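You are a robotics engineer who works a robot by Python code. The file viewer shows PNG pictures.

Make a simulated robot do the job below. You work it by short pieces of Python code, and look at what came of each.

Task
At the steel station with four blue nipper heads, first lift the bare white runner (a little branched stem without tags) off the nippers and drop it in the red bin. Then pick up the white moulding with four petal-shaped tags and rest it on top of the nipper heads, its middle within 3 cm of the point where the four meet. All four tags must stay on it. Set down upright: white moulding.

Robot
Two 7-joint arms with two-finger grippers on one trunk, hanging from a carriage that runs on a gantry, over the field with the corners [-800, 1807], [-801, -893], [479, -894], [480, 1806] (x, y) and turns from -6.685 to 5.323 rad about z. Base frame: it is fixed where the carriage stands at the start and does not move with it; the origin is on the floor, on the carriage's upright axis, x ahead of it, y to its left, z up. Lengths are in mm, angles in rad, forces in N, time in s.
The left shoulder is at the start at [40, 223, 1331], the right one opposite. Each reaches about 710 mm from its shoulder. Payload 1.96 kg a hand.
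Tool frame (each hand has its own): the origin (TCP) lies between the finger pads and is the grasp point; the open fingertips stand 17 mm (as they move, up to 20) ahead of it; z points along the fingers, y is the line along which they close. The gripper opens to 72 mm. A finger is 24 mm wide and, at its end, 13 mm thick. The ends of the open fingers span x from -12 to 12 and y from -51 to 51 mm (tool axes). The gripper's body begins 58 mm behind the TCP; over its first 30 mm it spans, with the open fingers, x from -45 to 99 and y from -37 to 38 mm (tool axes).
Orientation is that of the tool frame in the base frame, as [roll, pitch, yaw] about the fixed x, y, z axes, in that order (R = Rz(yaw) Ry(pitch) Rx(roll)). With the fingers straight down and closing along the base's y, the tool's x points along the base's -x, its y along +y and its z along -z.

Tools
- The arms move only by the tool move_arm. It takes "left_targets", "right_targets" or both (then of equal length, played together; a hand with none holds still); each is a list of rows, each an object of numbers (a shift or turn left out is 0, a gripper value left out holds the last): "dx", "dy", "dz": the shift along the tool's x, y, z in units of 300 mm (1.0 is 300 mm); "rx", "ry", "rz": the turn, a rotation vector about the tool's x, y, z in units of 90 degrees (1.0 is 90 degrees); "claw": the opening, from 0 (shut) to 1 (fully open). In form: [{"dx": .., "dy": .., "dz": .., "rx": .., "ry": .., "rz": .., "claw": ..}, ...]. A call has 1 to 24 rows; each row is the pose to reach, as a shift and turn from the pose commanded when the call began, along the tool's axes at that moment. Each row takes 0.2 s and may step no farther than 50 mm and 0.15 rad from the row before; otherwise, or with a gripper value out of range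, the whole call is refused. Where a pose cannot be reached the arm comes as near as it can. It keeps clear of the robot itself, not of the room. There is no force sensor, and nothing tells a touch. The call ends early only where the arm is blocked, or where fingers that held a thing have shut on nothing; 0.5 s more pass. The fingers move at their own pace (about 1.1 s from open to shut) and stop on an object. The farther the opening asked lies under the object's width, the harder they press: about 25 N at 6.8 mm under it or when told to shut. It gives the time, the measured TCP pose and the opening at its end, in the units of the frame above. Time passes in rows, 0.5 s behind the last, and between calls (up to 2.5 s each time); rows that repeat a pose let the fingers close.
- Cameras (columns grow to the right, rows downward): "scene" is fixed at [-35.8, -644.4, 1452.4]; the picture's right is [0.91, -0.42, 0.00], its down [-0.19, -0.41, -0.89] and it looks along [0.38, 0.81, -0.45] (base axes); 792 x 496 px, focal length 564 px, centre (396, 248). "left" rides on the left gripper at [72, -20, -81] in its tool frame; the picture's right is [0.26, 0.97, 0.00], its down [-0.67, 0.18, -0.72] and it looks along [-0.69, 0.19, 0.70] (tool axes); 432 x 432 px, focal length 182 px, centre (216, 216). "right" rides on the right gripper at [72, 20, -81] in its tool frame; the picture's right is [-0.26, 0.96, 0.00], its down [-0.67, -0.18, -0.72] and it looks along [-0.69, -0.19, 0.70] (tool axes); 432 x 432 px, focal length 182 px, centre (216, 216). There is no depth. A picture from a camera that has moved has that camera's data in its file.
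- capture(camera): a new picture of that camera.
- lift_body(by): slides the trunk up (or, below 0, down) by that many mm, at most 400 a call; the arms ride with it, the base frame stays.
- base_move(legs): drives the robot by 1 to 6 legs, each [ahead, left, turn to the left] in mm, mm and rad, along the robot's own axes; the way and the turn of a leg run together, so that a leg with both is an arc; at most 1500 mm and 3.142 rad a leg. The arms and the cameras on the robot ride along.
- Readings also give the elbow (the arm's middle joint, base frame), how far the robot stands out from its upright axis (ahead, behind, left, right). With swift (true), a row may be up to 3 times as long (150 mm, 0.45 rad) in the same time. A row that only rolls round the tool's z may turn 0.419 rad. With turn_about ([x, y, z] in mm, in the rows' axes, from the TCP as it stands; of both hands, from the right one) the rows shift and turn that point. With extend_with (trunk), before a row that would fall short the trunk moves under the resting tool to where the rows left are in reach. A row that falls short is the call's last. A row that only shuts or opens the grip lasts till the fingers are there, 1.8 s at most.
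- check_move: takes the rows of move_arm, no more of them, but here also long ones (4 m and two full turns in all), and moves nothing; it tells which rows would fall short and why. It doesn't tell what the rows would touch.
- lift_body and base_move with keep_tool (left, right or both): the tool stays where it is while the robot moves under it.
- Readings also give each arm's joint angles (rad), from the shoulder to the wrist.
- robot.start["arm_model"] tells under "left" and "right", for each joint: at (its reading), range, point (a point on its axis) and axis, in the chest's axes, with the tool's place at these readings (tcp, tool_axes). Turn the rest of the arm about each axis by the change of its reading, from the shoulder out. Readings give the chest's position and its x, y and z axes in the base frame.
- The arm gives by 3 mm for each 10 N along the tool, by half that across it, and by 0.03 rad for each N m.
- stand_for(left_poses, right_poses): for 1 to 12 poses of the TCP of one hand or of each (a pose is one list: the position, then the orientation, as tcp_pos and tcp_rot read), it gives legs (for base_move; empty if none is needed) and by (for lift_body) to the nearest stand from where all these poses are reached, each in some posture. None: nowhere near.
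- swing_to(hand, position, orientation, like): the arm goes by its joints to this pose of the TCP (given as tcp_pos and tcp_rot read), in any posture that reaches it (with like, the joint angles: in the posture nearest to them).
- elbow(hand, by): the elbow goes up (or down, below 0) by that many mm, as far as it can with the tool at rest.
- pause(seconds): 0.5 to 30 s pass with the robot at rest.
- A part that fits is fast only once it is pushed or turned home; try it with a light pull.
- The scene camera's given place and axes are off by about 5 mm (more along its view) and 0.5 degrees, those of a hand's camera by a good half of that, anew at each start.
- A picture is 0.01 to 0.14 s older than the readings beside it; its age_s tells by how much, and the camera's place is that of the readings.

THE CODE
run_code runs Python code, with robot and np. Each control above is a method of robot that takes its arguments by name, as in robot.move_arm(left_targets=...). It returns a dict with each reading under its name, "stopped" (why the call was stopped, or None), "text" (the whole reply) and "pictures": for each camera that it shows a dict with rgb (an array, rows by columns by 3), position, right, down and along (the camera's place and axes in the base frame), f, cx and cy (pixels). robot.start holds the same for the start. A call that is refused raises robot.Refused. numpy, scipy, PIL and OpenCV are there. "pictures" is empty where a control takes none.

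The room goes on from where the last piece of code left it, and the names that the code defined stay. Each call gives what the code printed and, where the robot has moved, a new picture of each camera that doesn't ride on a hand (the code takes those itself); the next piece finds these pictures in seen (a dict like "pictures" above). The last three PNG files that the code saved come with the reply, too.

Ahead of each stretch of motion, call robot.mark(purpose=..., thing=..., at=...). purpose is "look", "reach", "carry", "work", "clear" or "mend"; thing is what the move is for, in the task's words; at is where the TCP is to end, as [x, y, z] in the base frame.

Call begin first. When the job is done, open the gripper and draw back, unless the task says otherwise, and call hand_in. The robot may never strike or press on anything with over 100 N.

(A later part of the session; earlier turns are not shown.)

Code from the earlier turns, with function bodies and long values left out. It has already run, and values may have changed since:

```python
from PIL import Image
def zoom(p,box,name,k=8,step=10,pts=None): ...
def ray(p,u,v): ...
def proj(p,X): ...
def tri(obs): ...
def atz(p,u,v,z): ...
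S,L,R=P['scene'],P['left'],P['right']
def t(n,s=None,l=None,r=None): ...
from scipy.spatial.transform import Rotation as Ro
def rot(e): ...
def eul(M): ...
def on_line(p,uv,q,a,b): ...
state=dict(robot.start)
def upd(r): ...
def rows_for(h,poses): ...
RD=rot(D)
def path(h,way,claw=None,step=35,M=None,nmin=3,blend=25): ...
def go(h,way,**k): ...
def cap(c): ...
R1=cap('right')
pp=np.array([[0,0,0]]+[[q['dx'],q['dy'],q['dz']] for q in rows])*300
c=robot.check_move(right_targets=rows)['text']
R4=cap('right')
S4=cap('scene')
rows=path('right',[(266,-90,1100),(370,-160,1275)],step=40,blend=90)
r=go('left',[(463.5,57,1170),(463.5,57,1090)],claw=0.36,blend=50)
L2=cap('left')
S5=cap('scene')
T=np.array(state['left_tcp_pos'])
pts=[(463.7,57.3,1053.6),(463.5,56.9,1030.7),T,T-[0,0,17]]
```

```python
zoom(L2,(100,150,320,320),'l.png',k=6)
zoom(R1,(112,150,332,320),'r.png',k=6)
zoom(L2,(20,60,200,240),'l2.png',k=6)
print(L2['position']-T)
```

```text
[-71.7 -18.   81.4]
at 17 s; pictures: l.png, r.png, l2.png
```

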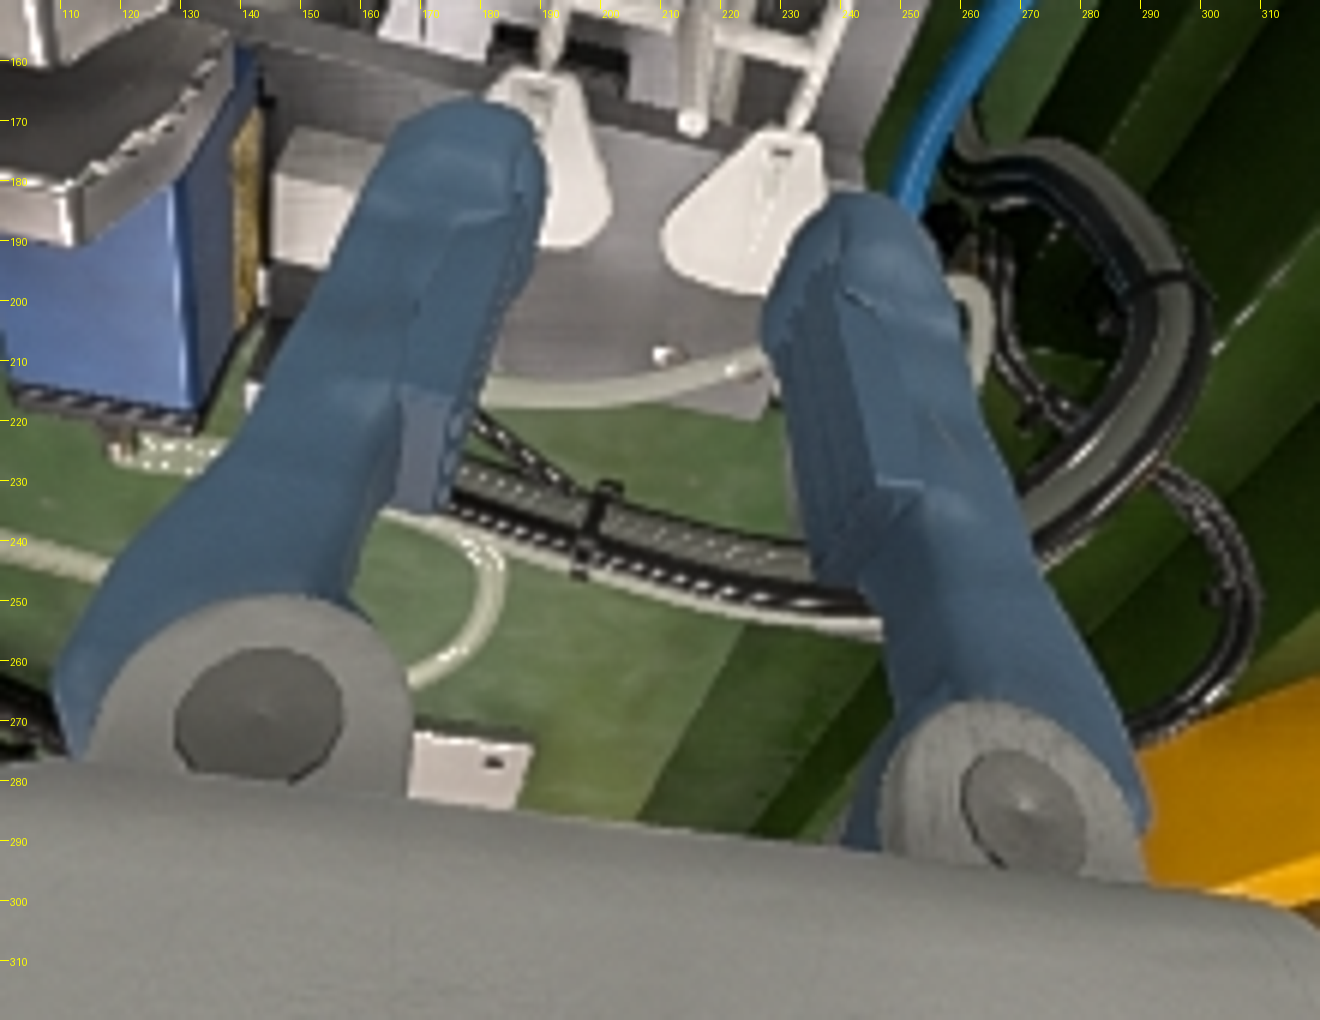

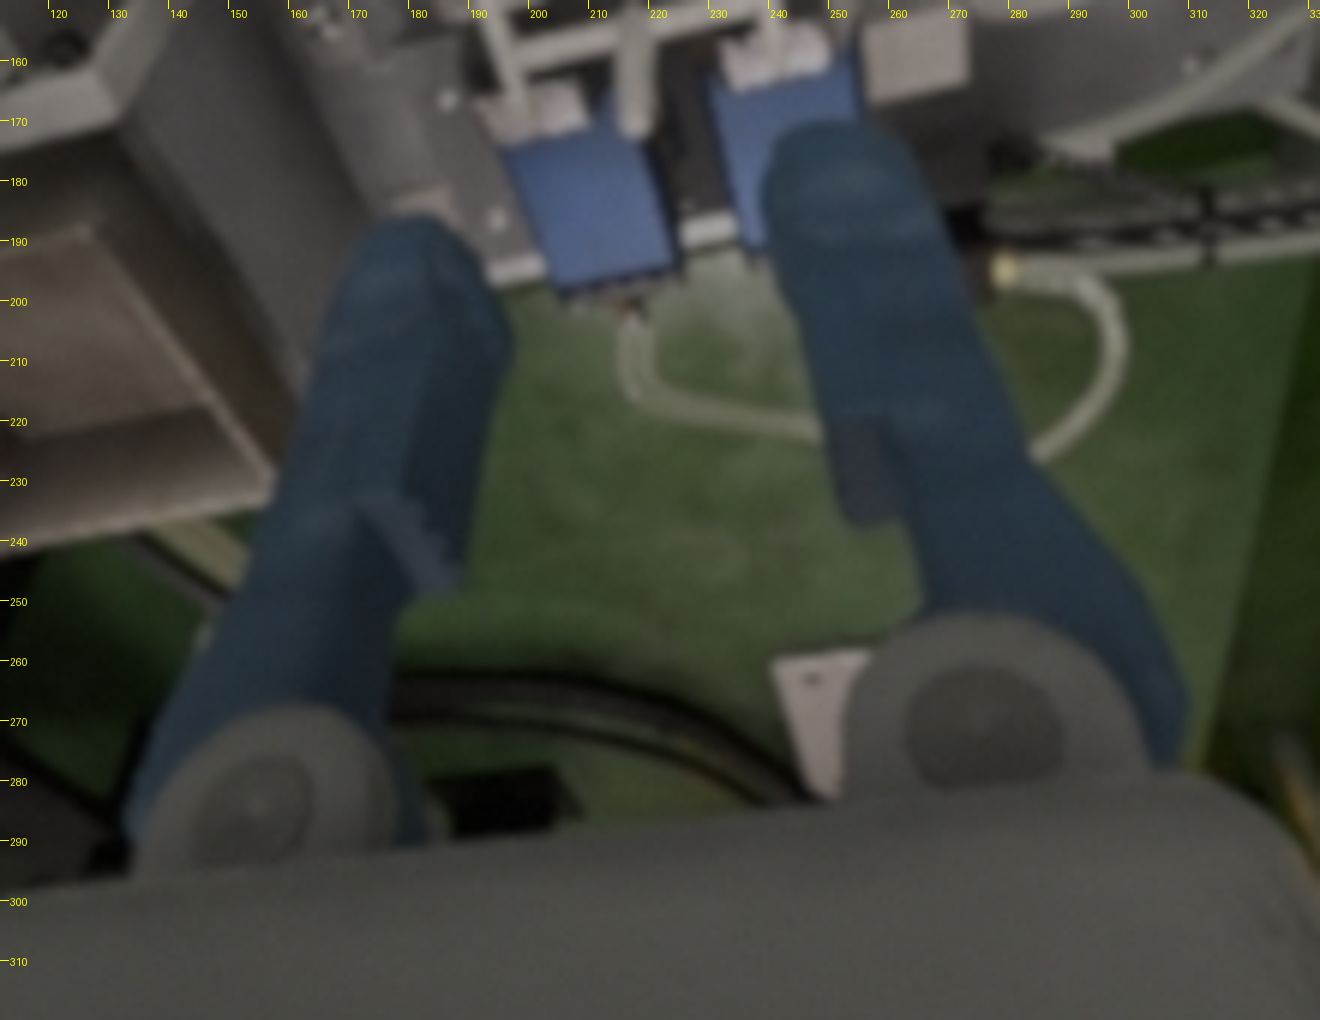

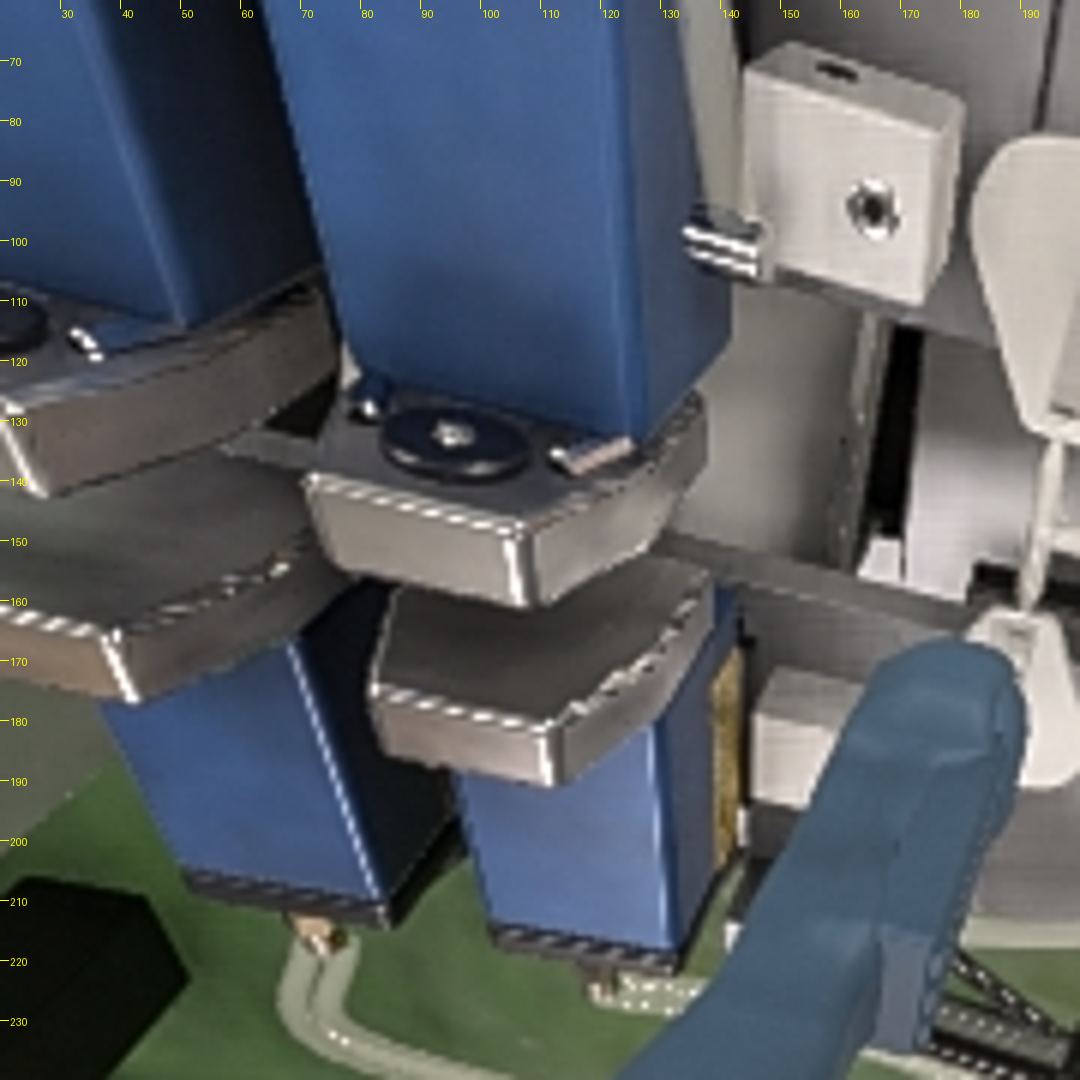

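```python
from scipy.optimize import least_squares
pics={'S':(S,'s'),'L':(L,'l'),'R':(R,'r'),'R1':(R1,'r'),'L2':(L2,'l')}
O={'rtop':dict(S=(529.3,222),L=(93.5,79.7),R=(314.7,143.7),R1=(217.7,170.5)),
'rbase':dict(S=(528.3,237),L=(102,76.5),R=(307.5,136),R1=(217.7,154)),
'mtop':dict(S=(493.2,233.3),L=(167.3,91),R=(364,112.5),R1=(315,113.3),L2=(215.3,170.3)),
'mbase':dict(S=(492,245),L=(170,88),R=(354,107.5),R1=(305.5,105.7),L2=(215.7,154)),
'j1':dict(L=(159.3,84.5),R=(341.5,110),R1=(285.3,110.7),L2=(193.7,148.7)),
'j2':dict(L=(180.7,91),R=(367.3,104.3),R1=(326.5,100.3),L2=(237.3,159)),
't1':dict(L=(159.5,75.8),R=(343,102.8),R1=(285.3,97),L2=(196.2,133.3)),
't2':dict(L=(181.7,82.7),R=(369,95.5),L2=(242.3,146)),
't3':dict(L=(159,92.3),R=(339.8,118.3),R1=(285.5,123.7),L2=(191,161.5)),
't4':dict(L=(179.5,99),R1=(324.7,113),L2=(232.3,171.5)),
'b1':dict(S=(504.5,265.3),L=(76.3,12.3),R=(281.5,94),R1=(160,80.5)),
'b2':dict(S=(496.5,258),L=(96,19.5),R=(301,88),R1=(189.5,70.7)),
'b3':dict(S=(492,254.3),L=(107.3,23.3),R=(310.5,84.5)),
'b4':dict(S=(483,247.3),L=(126.5,30),R=(331.5,79.3)),
'screw':dict(L=(143.3,53.7),R=(335.7,92),R1=(263.3,77.3),L2=(165.5,94.7)),
'hC':dict(L=(122,69.5),R1=(244.5,130),L2=(105.5,148.5),S=(508,234.3)),
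'hC2':dict(L=(122,76.7),R1=(247.3,137.5),L2=(107,160.5)),
'hC3':dict(L=(109.5,66.5),R1=(226.3,134),L2=(71.5,139.5),S=(515,238.3)),
'hD':dict(L=(122.3,86.7),R1=(247.5,153),L2=(110.5,180.5)),
'hD2':dict(L=(122.5,93),R1=(250.3,160.3),L2=(111.7,190.3)),
'hA':dict(L=(93.5,60.7),R1=(201,140.7),L2=(21,128.5),S=(524,243.3)),
'hA2':dict(L=(94,68),L2=(26.7,142.3)),
'hB':dict(L2=(38.3,166),R1=(207.5,163),S=(535.7,241.7)),
}
names=list(O);X0=np.array([tri([(pics[k][0],*v) for k,v in O[n].items()])[0] for n in names])
def adj(p,d,w):
    M=Ro.from_rotvec(w).as_matrix();q=dict(p);q['position']=p['position']+d
    for k in('right','down','along'):q[k]=M@p[k]
    return q
ci={'s':0,'l':1,'r':2};pk=list(pics)
def unpack(x):
    c=x[:18].reshape(3,6);e=x[18:18+3*len(pk)].reshape(-1,3);pv=x[18+3*len(pk):21+3*len(pk)];X=x[21+3*len(pk):].reshape(-1,3);return c,e,pv,X
nomL=np.array([-72,-20,81.]);nomR=np.array([-72,20,81.])
def res(x):
    c,e,pv,X=unpack(x);out=[]
    Q={k:adj(pics[k][0],c[ci[pics[k][1]],:3]+e[i],c[ci[pics[k][1]],3:]) for i,k in enumerate(pk)}
    for n,Xn in zip(names,X):
        for k,v in O[n].items(): out+=list((np.array(proj(Q[k],Xn))-v)/0.5)
    for p,nom,j,ob in((L2,nomL,1,[(143.7,269.2),(270.8,284.3)]),(R1,nomR,2,[(155,284.3),(275.3,270.5)])):
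        q=adj(dict(p,position=nom),c[j,:3],c[j,3:])
        for s,v in zip((-1,1),ob): out+=list((np.array(proj(q,pv*[1,s,1]))-v)/0.7)
    out+=list(c[0,:3]/5)+list(c[0,3:]/0.008)
    for j in(1,2): out+=list(c[j,:3]/2.2)+list(c[j,3:]/0.005)
    out+=list(e.ravel()/0.8)
    return np.array(out)
x0=np.r_[np.zeros(18+3*len(pk)),[-15,20,-52],X0.ravel()]
sol=least_squares(res,x0,loss='soft_l1',x_scale='jac');c,e,pv,X=unpack(sol.x)
print('rms',np.sqrt(np.mean(sol.fun**2)));print(c[:,:3],np.degrees(c[:,3:]),e,pv)
W=dict(zip(names,X))
for n in names:print(n,W[n])
Tt=L2['position']+e[pk.index('L2')]-nomL
print('tcp now',Tt,'stem-tcp',W['mtop']-Tt,W['mbase']-Tt)
```

```text
rms 0.7356580708385866
[[-3.1  0.8  0.7]
 [ 1.7  2.3 -1. ]
 [-0.9  2.4  0.8]] [[-0.1 -0.2  0.3]
 [ 0.1 -0.1  0. ]
 [-0.2  0.2  0.1]] [[-0.1  0.   0. ]
 [ 0.1 -0.4  0.1]
 [ 0.1  0.1 -0.2]
 [-0.3 -0.1  0.9]
 [ 0.1  0.4 -0.7]] [ 1.6 28.  44.6]
rtop [ 461.8  -28.1 1110.5]
rbase [ 461.9  -28.  1084.8]
mtop [ 462.1   59.9 1054.6]
mbase [ 462.1   59.9 1030.3]
j1 [ 462.2   41.6 1029.6]
j2 [ 462.6   79.  1029. ]
t1 [ 450.1   41.3 1029.5]
t2 [ 450.8   78.9 1027.9]
t3 [ 474.4   41.5 1029.5]
t4 [ 473.9   78.5 1030.6]
b1 [ 404.6  -57.6 1063.7]
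b2 [ 404.8  -34.  1064.6]
b3 [ 404.7  -21.3 1063.8]
b4 [ 404.5    3.2 1065. ]
screw [ 426.3   19.8 1046.2]
hC [ 449.1   -2.3 1080.9]
hC2 [ 455.1   -1.7 1082.4]
hC3 [ 448.2  -17.4 1081.5]
hD [ 469.7   -2.8 1080.4]
hD2 [ 475.9   -2.1 1082.3]
hA [ 448.2  -38.5 1082. ]
hA2 [ 455.   -38.7 1082.2]
hB [ 469.4  -39.5 1081.1]
tcp now [ 463.3   59.  1091. ] stem-tcp [ -1.2   1.  -36.4] [ -1.2   1.  -60.7]
at 17 s; pictures: none, as the robot has not moved
```

```python
T=np.array(state['left_tcp_pos'])
robot.mark(purpose='reach',thing='white moulding',at=[float(v) for v in T+[-1,1.5,-34]])
rows=path('left',[T+[-1,1.5,-34]],nmin=5)
rows.append(dict(rows[-1],claw=0.0))
r=upd(robot.move_arm(left_targets=rows));print(r['text'])
L3=cap('left');S6=cap('scene')
zoom(L3,(110,70,310,270),'l.png',k=5)
zoom(S6,(440,160,570,290),'s.png',k=8)
```

```text
time_s: 19.7
left_tcp_pos: [462.5, 58.2, 1056.2]
left_tcp_rot: [3.14, 0.0, -3.141]
left_width: 4.5
left_joint angles: [2.075, -0.169, 0.223, 1.435, 0.143, -0.632, 0.169]
left_elbow: [287.7, 118.5, 1432.3]
right_tcp_pos: [382.7, -218.9, 1275.0]
right_tcp_rot: [-3.141, 0.001, 3.142]
right_width: 71.7
right_joint angles: [2.615, 0.356, 0.801, 1.817, 1.049, -0.853, -0.265]
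right_elbow: [194.1, -349.3, 1540.8]
left joints allow a turn about the tool's z of: [3.491, -3.665]
trunk travel left (down, up): [-655.0, 185.0]
robot x, y, heading: [8.7, -54.4, 0.006]
stands out: [497.0, 94.0, 281.0, 363.0]
chest position: [9.6, -55.7, 1332.3]
chest axes: [[1.0, -0.0001, 0.0], [0.0001, 1.0, 0.0], [0.0, 0.0, 1.0]]
at 20 s; pictures: scene, l.png, s.png
```

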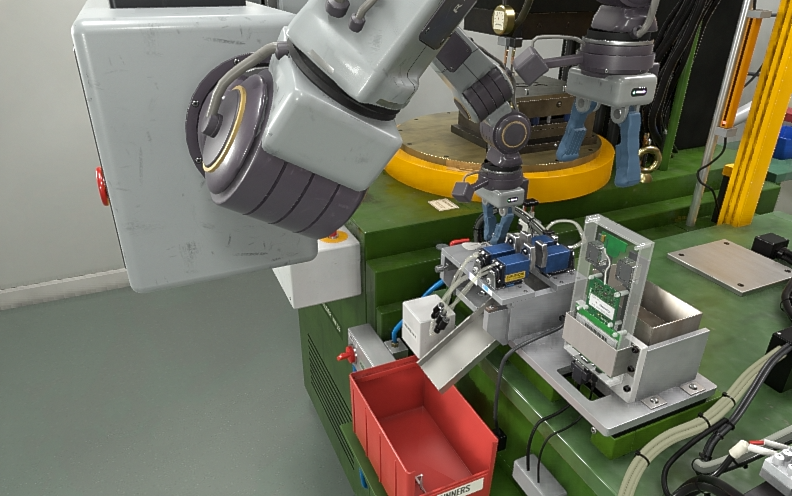

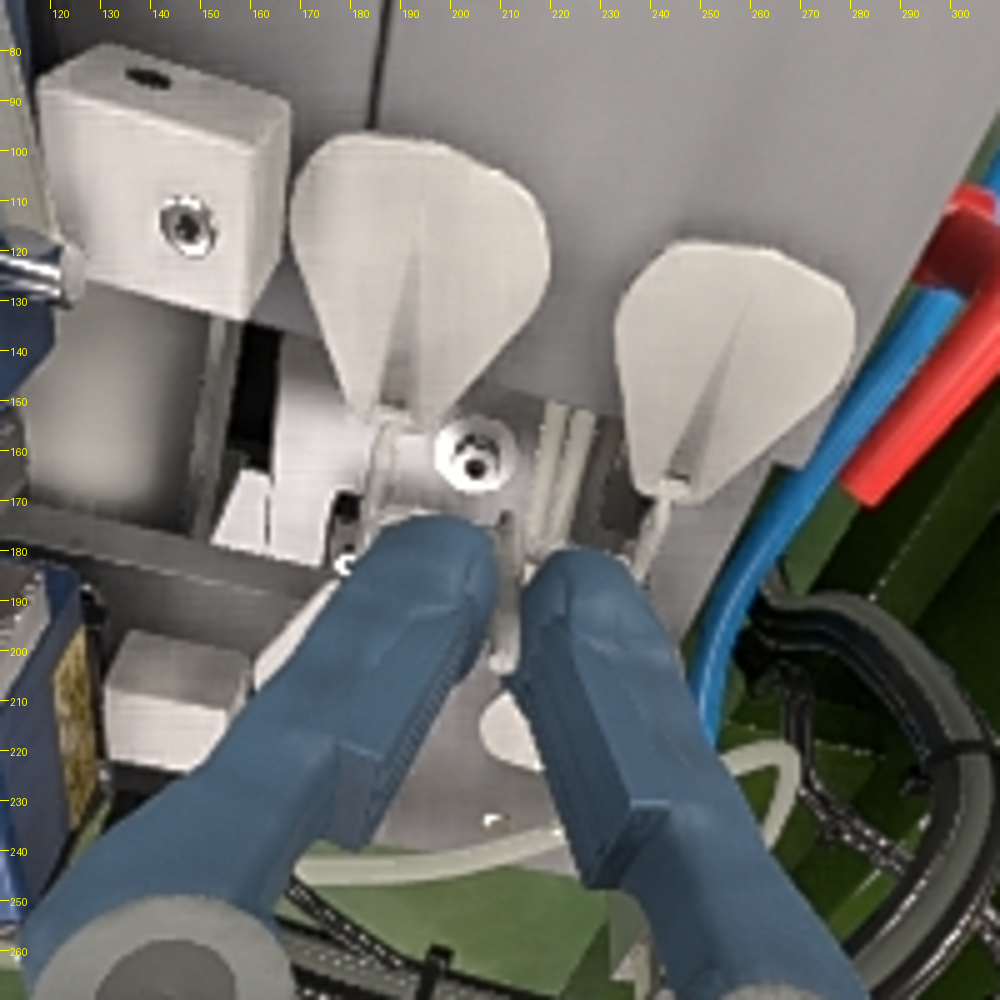

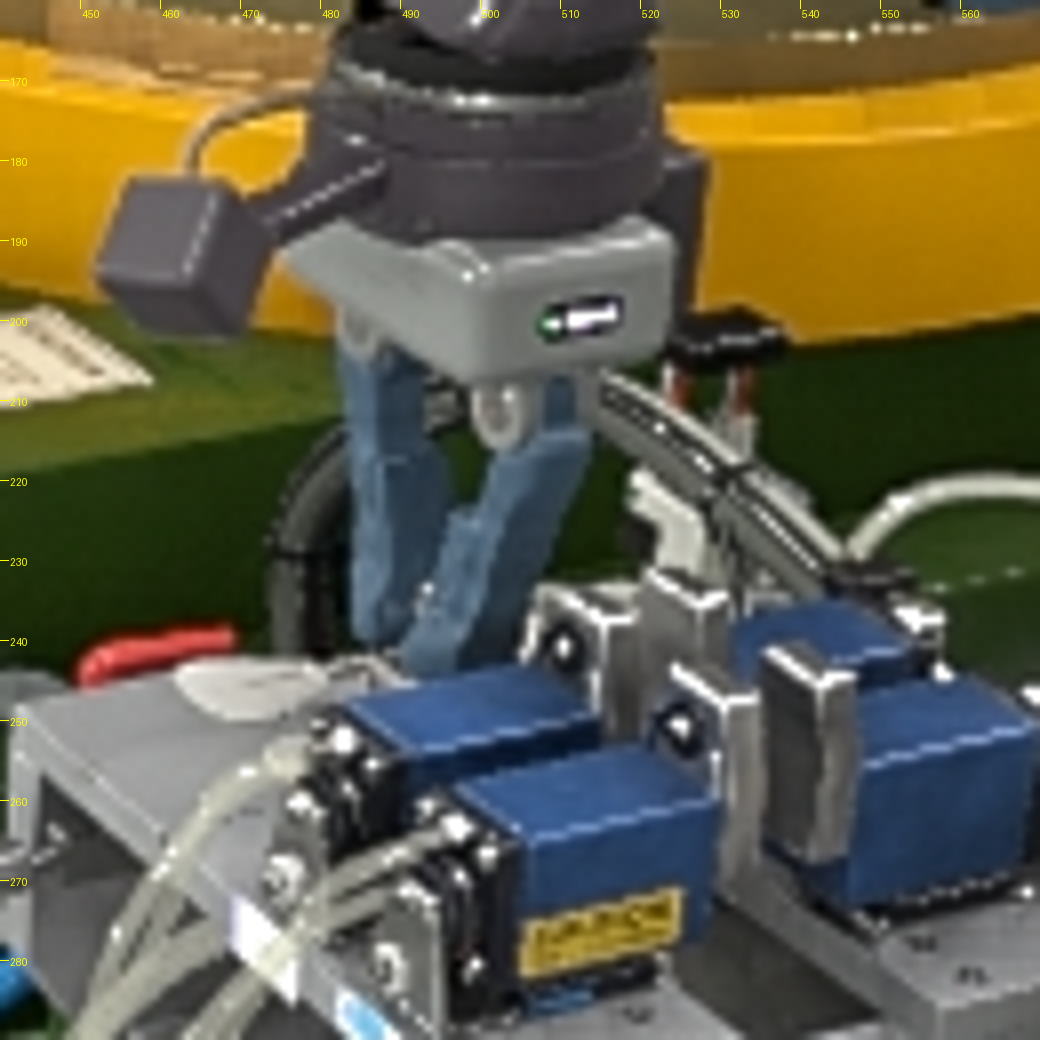

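```python
cl=lambda p:adj(p,c[1,:3],c[1,3:]); cr=lambda p:adj(p,c[2,:3],c[2,3:]); cs=lambda p:adj(p,c[0,:3],c[0,3:])
a,b=cl(L2),cl(L3)
print(L3['position']-nomL)
print('block',atz(b,161,100,1046),atz(b,158.5,133,1046),atz(b,168,91,1028),atz(b,166,123,1028),atz(b,160,200,1028),atz(b,157,212,1046))
print('tag edge',atz(b,168,113,1030),atz(b,220,122,1030),atz(b,161,205,1030),atz(a,182,96,1030))
```

```text
[ 461.9   58.  1054.9]
block [ 417.7   23.5 1046. ] [ 432.    23.1 1046. ] [ 418.2   23.3 1028. ] [ 433.5   23.4 1028. ] [ 491.6   23.  1028. ] [ 486.3   24.5 1046. ]
tag edge [ 427.5   24.4 1030. ] [ 424.6   51.8 1030. ] [ 494.7   24.3 1030. ] [ 428.5   27.3 1030. ]
at 20 s; pictures: none, as the robot has not moved
```

```python
G=np.array(state['left_tcp_pos'])
goal=G+[0,-88,55]
robot.mark(purpose='carry',thing='white moulding',at=[float(v) for v in goal])
way=[(0,1.5,3),(0,3,10),(0,4,22),(0,4,38),(0,3,55),(0,-1,71),(0,-12,83),(0,-30,88),(0,-50,88),(0,-68,85),(0,-81,79),(0,-87,72),(0,-88,66)]
rows=rows_for('left',[(G+np.array(w),None,None) for w in way])
ck=robot.check_move(left_targets=rows)['text'];print(ck);assert 'every row' in ck
r=upd(robot.move_arm(left_targets=rows));print(r['stopped'],r['left_tcp_pos'],r['left_tcp_rot'],r['left_width'])
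L4=cap('left');S7=cap('scene');R7=cap('right')
zoom(L4,(110,70,310,270),'l.png',k=5)
zoom(S7,(470,180,590,290),'s.png',k=9)
u,v=proj(R7,W['rbase']);u=int(u);v=int(v)
zoom(R7,(u-55,v-60,u+55,v+50),'r.png',k=9)
```

```text
every row is in reach
None [464.2, -29.5, 1124.4] [3.14, 0.0, -3.141] 4.5
at 23 s; pictures: scene, l.png, s.png, r.png
```

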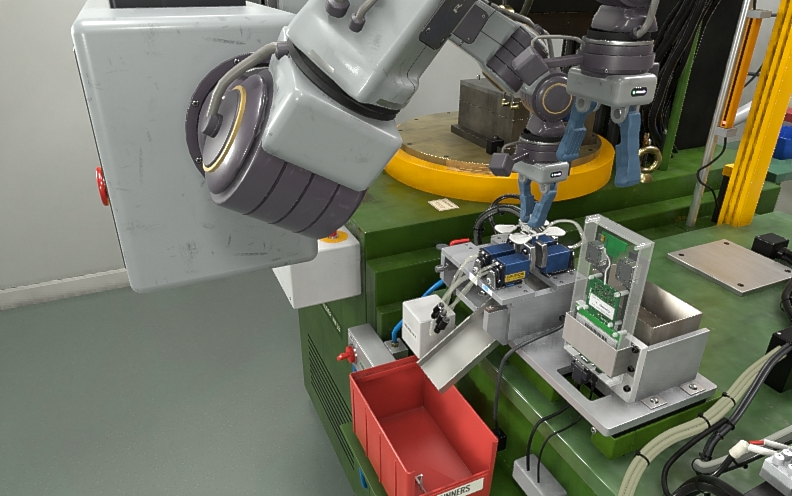

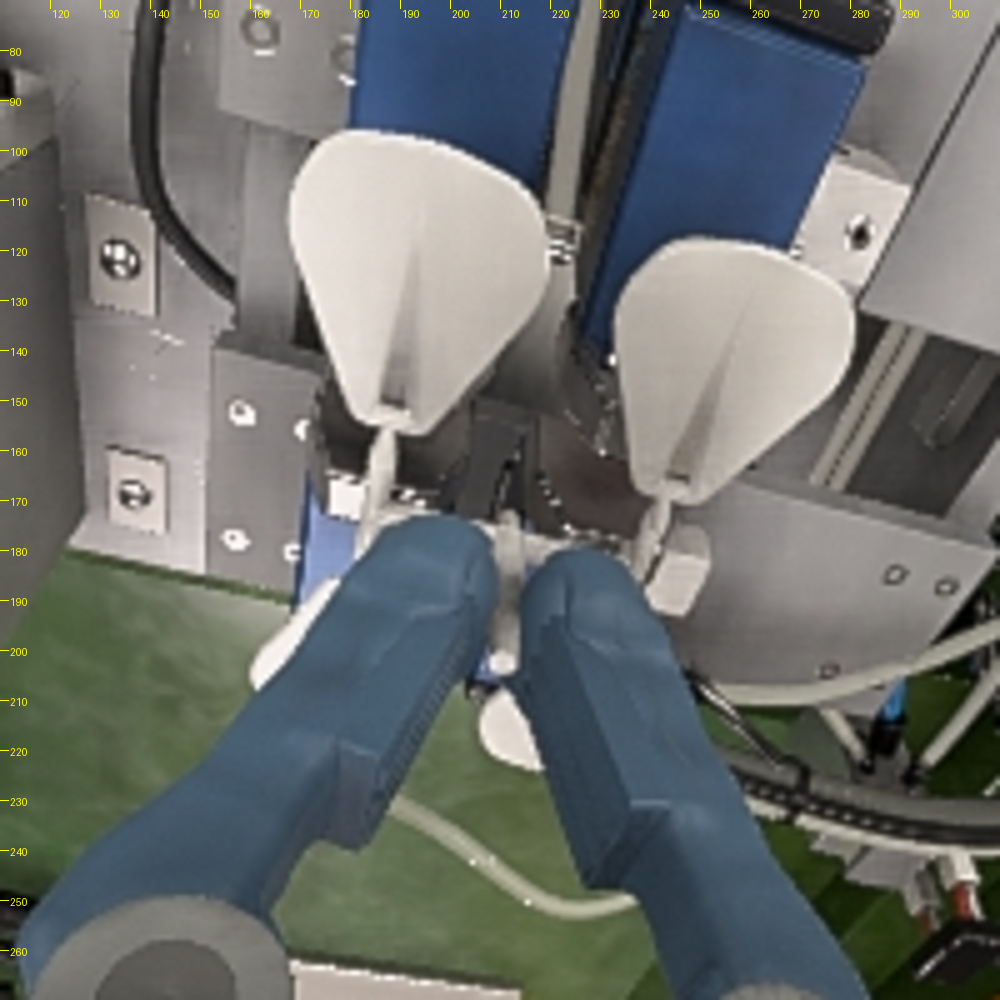

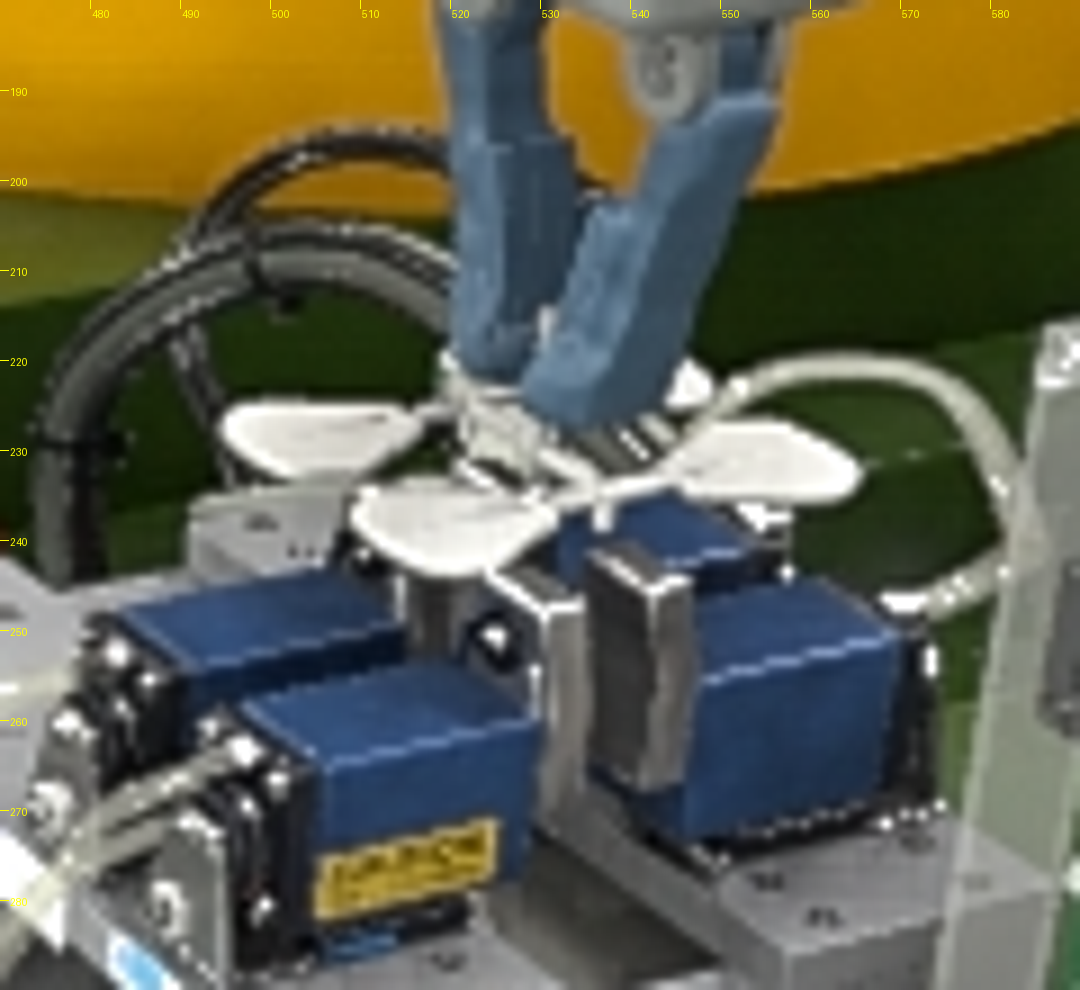

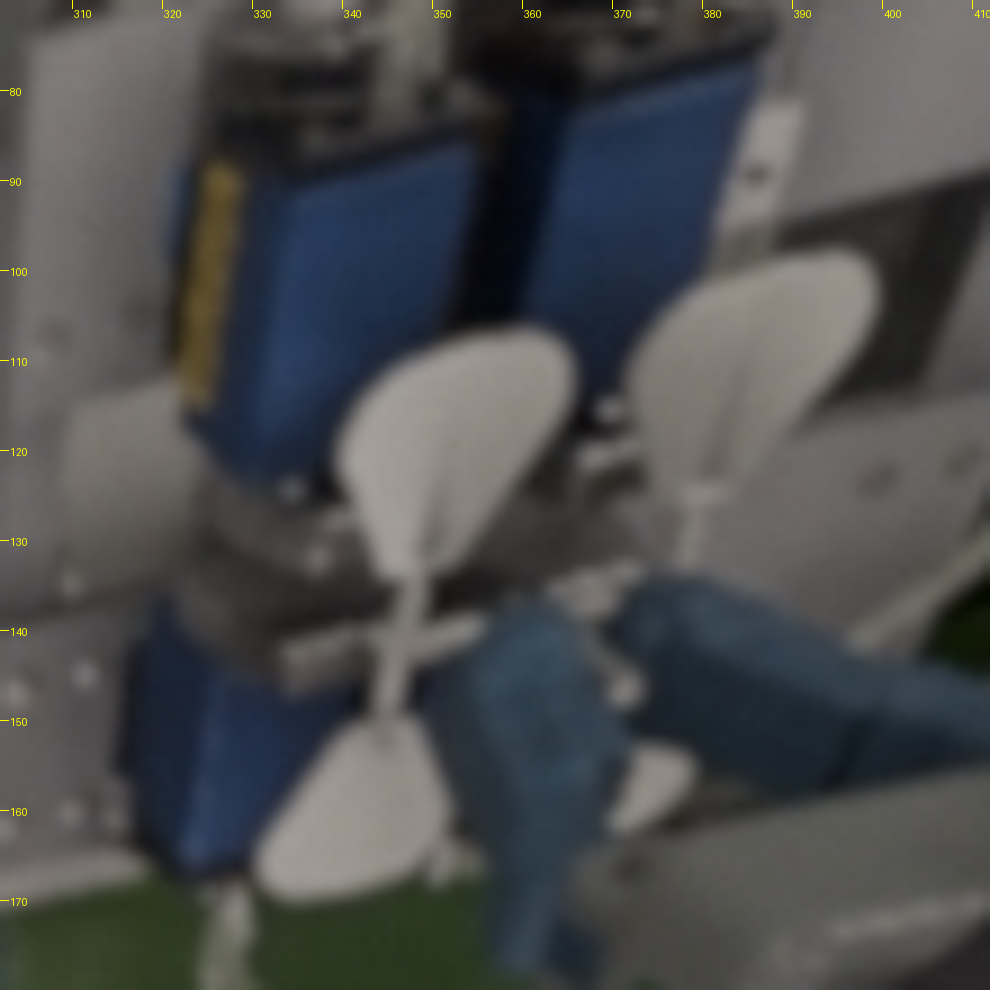

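```python
s7,r7,l4=cs(S7),cr(R7),cl(L4)
for n,v in [('b1',(334,91.5)),('b2',(354.5,86)),('b3',(365.5,82.7)),('b4',(386,77)),('screw',(386,89.3))]: print(n,np.array(proj(r7,W[n]))-v)
print('L4',np.array(proj(l4,W['screw']))-(282,116.5),np.array(proj(l4,W['b4']))-(282,83),L4['position']-nomL)
print('L3',np.array(proj(cl(L3),W['screw']))-(147.5,115.3))
print('top',tri([(s7,530.8,214.5),(r7,371.3,146.5)]),tri([(s7,530.8,214.5),(r7,371.3,146.5),(l4,210.7,202.3)]))
print('junction',tri([(s7,536.8,234.5),(r7,346,142)]),tri([(s7,536.8,234.5),(r7,346,142),(l4,184.5,173)]))
print('root A',tri([(s7,530,236),(r7,348,134),(l4,187.5,155.5)]))
print('root B',tri([(s7,544,233),(r7,344.8,149.5)]))
```

```text
b1 [ 0.6 -1.4]
b2 [-0.1 -1.2]
b3 [-0.6 -1.2]
b4 [ 1.  -1.6]
screw [-0.3 -1.4]
L4 [3.2 1.4] [5.7 1.2] [ 463.7  -28.9 1123.1]
L3 [4.  3.4]
top (array([ 466.7,  -25.1, 1120. ]), [array([0.4, 0. ]), array([ 0.3, -0.4])]) (array([ 462.8,  -29.8, 1123.5]), [array([ 0.5, -0.6]), array([-1.2, -1. ]), array([1.5, 1.3])])
junction (array([ 466. ,  -44.8, 1095.7]), [array([0.4, 0. ]), array([ 0.2, -0.3])]) (array([ 463.2,  -48.3, 1098.7]), [array([ 0.4, -0.6]), array([-0.9, -0.8]), array([1.2, 0.7])])
root A (array([ 451. ,  -48.3, 1098.7]), [array([ 0.5, -0.6]), array([-0.9, -1.3]), array([1. , 1.8])])
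root B (array([ 478.8,  -44.1, 1095.4]), [array([-0.2,  0. ]), array([-0.1,  0.2])])
at 23 s; pictures: none, as the robot has not moved
```

```python
T=np.array(state['left_tcp_pos'])
robot.mark(purpose='carry',thing='white moulding',at=[463,-29,1112])
rows=rows_for('left',[(T+np.array(w),None,None) for w in [(-.4,.4,-4),(-.8,.7,-7.5),(-.8,.7,-10),(-.8,.7,-11.2)]])
r=upd(robot.move_arm(left_targets=rows));print(r['stopped'],r['left_tcp_pos'],r['left_tcp_rot'],r['left_width'])
L5=cap('left');S8=cap('scene');R8=cap('right')
zoom(L5,(110,70,310,270),'l.png',k=5)
zoom(S8,(470,180,590,290),'s.png',k=9)
zoom(R8,(u-55,75,u+55,185),'r.png',k=9)
```

```text
None [463.7, -28.0, 1111.5] [3.14, 0.0, -3.141] 4.5
at 24 s; pictures: scene, l.png, s.png, r.png
```

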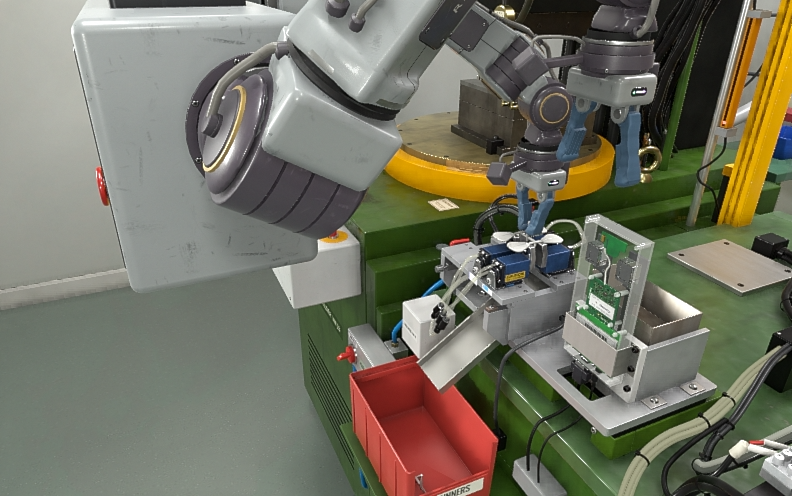

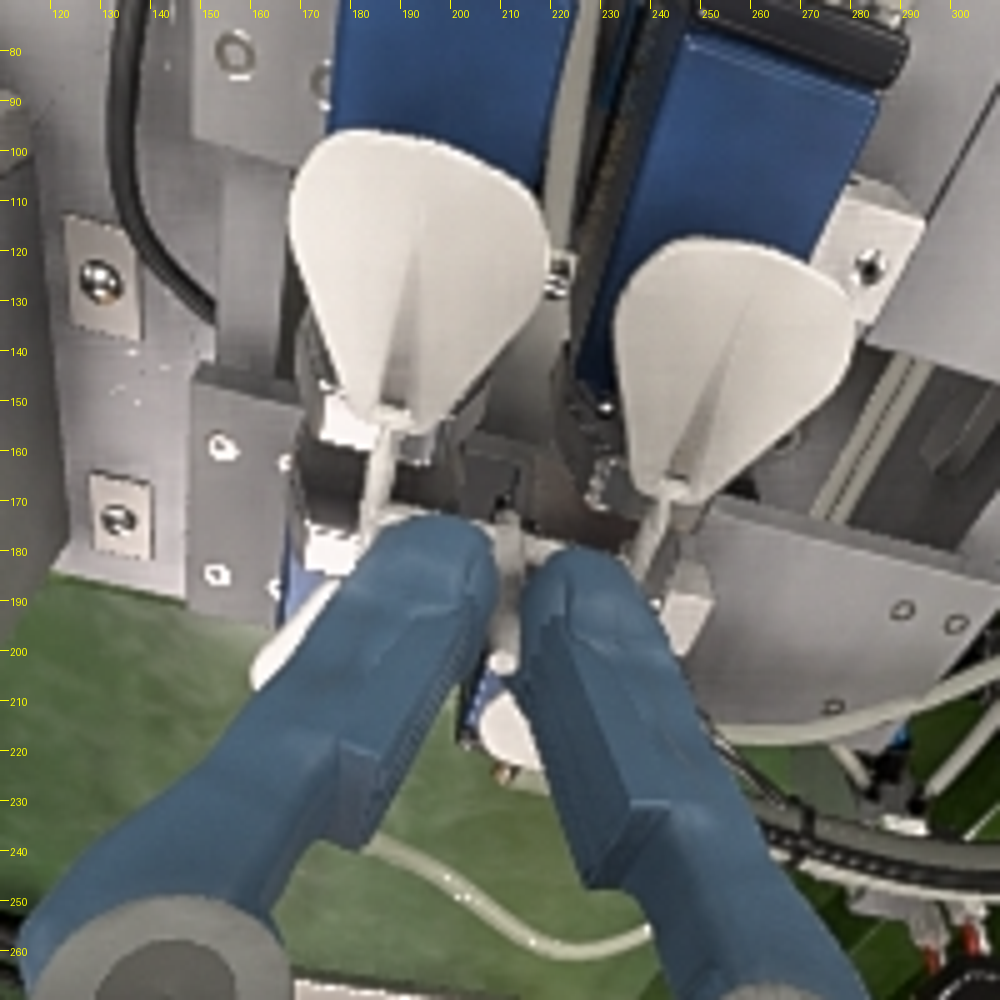

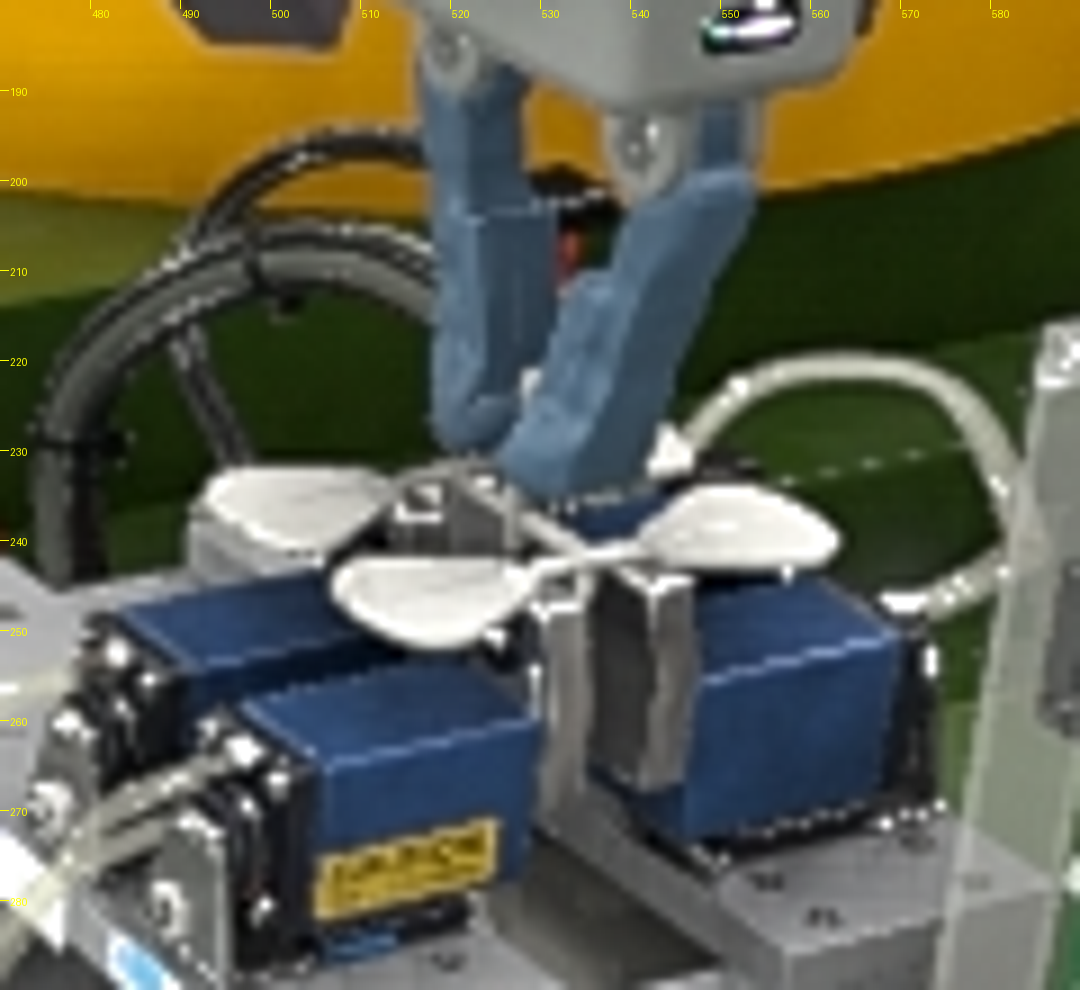

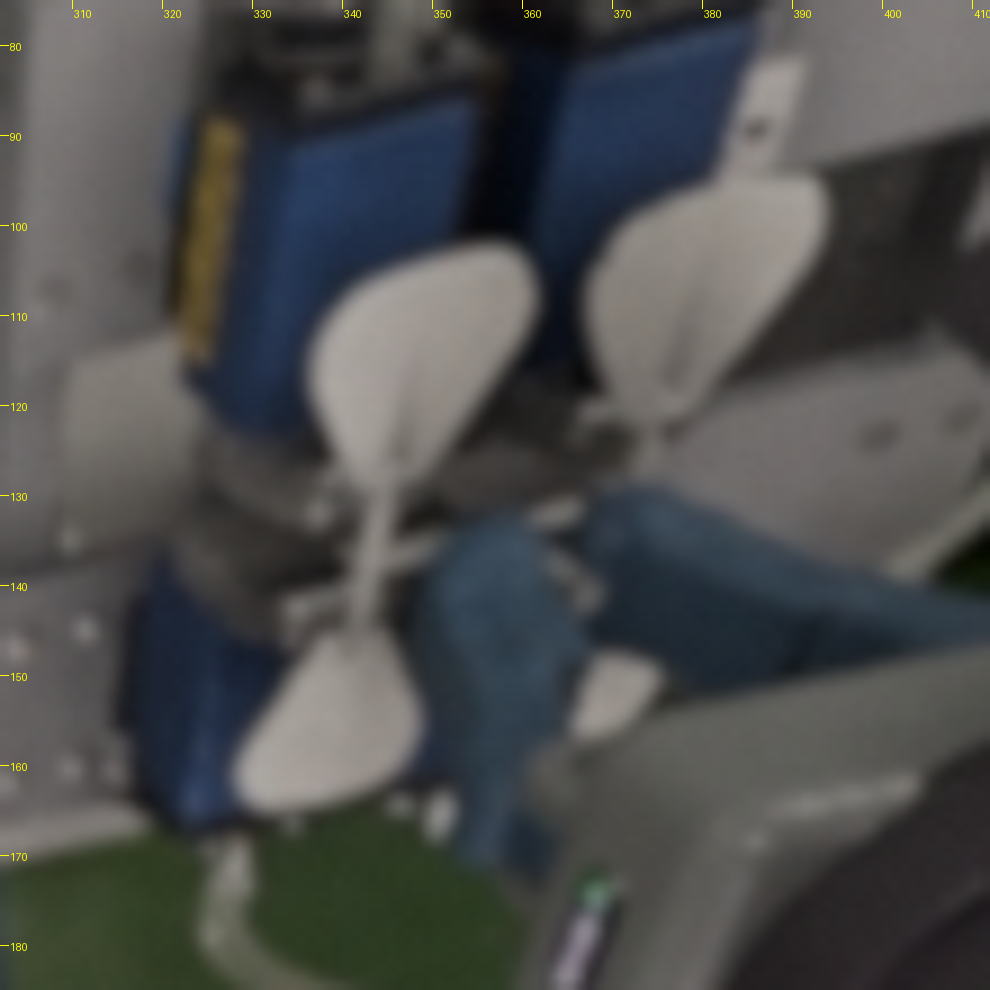

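```python
robot.mark(purpose='clear',thing='white moulding',at=[445,30,1230])
r=upd(robot.move_arm(left_targets=[dict(claw=0.33)]));print(r['stopped'],r['left_width'])
T=np.array(state['left_tcp_pos'])
rows=path('left',[T+[0,0,70],(445,30,1230)],step=25,blend=35)
for q in rows[1:]:q['claw']=1.0
r=upd(robot.move_arm(left_targets=rows));print(r['stopped'],r['left_tcp_pos'],r['left_width'])
L6=cap('left');S9=cap('scene');R9=cap('right')
uu,vv=[int(x) for x in proj(cl(L6),W['rbase'])]
zoom(L6,(uu-70,vv-75,uu+70,vv+65),'l.png',k=7)
zoom(S9,(470,180,590,290),'s.png',k=9)
zoom(R9,(u-55,75,u+55,185),'r.png',k=9)
```

```text
None 23.9
None [445.7, 29.6, 1231.0] 72.0
at 27 s; pictures: scene, l.png, s.png, r.png
```

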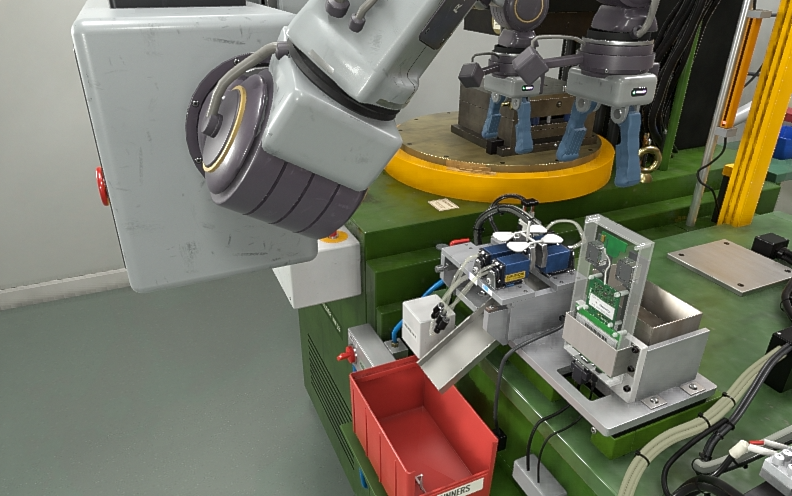

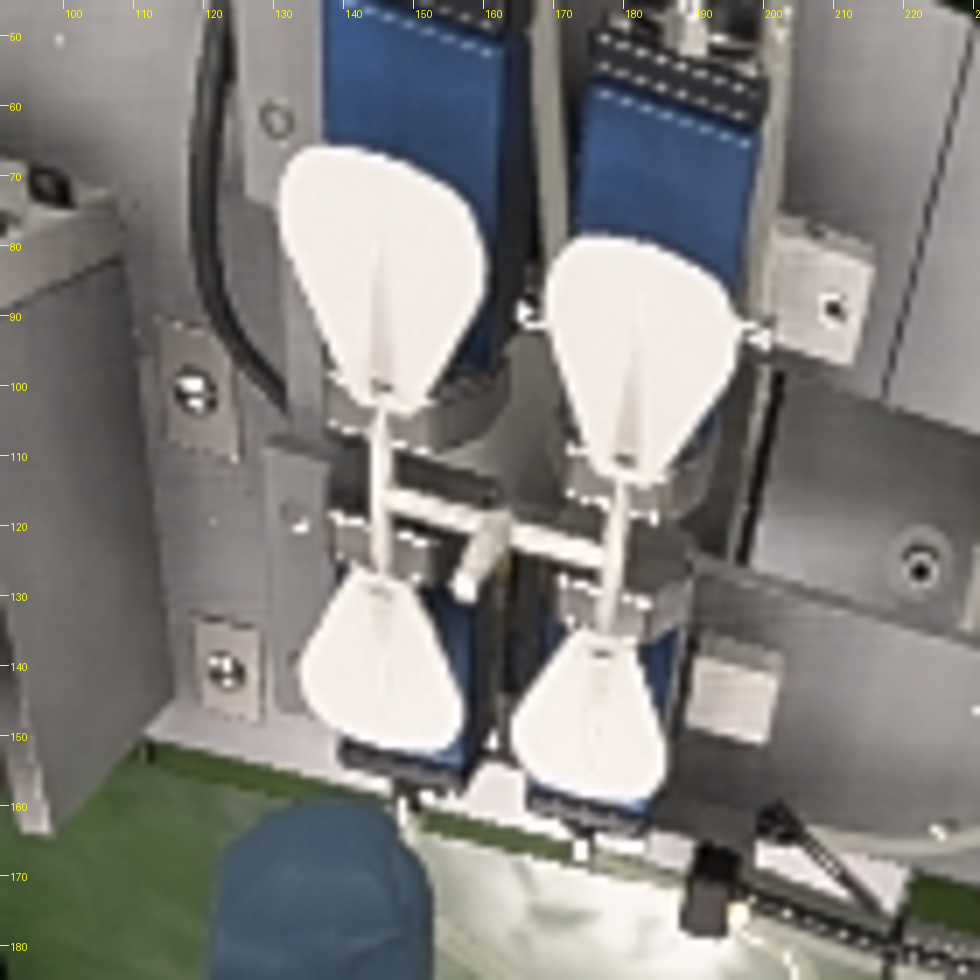

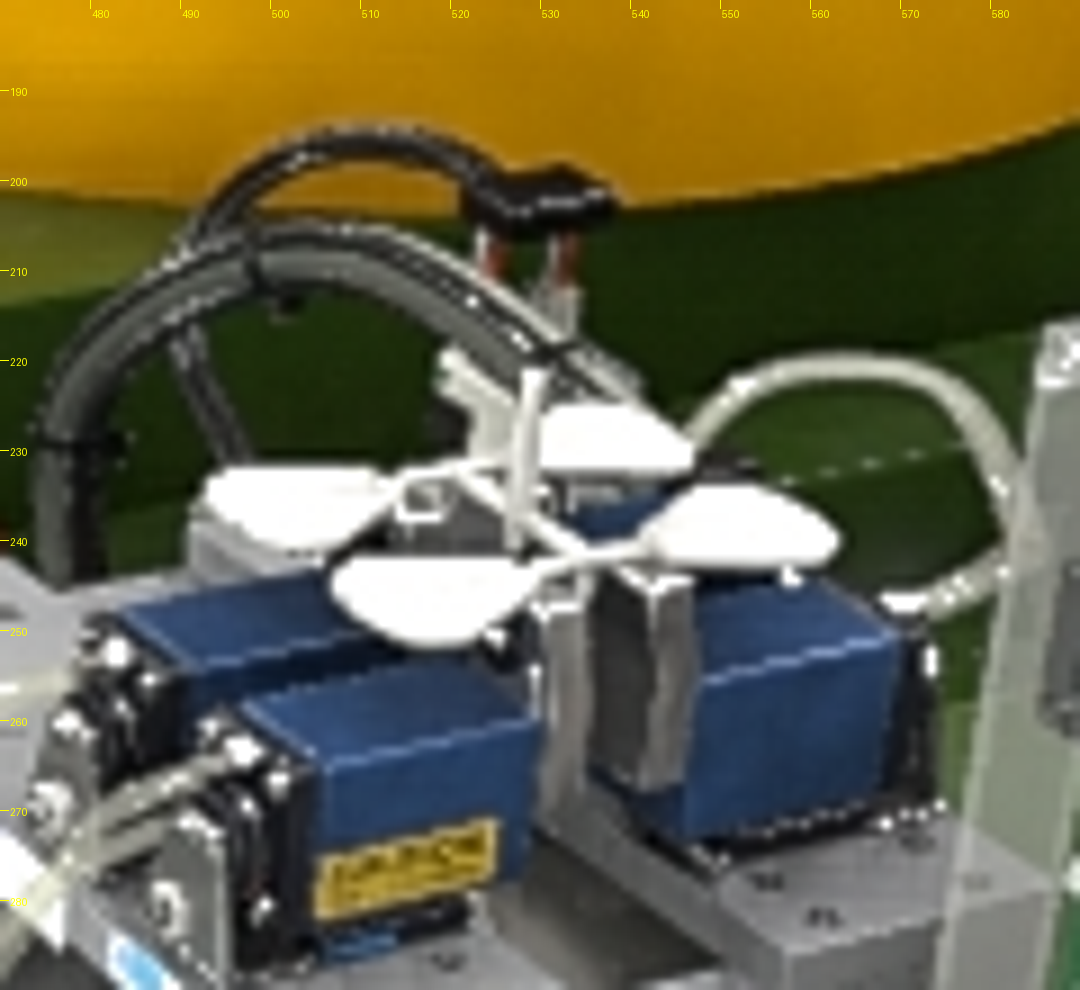

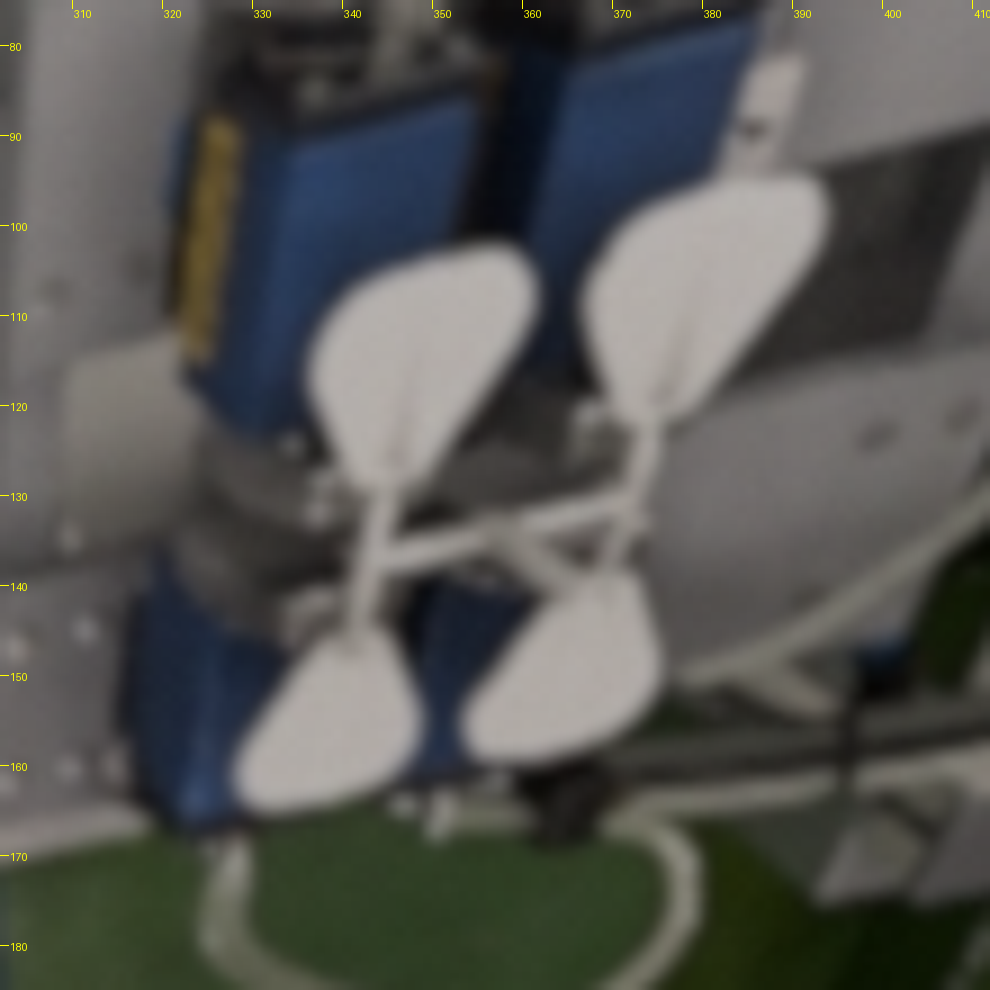

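Request:
hand_in()

```text
Handed in.
```

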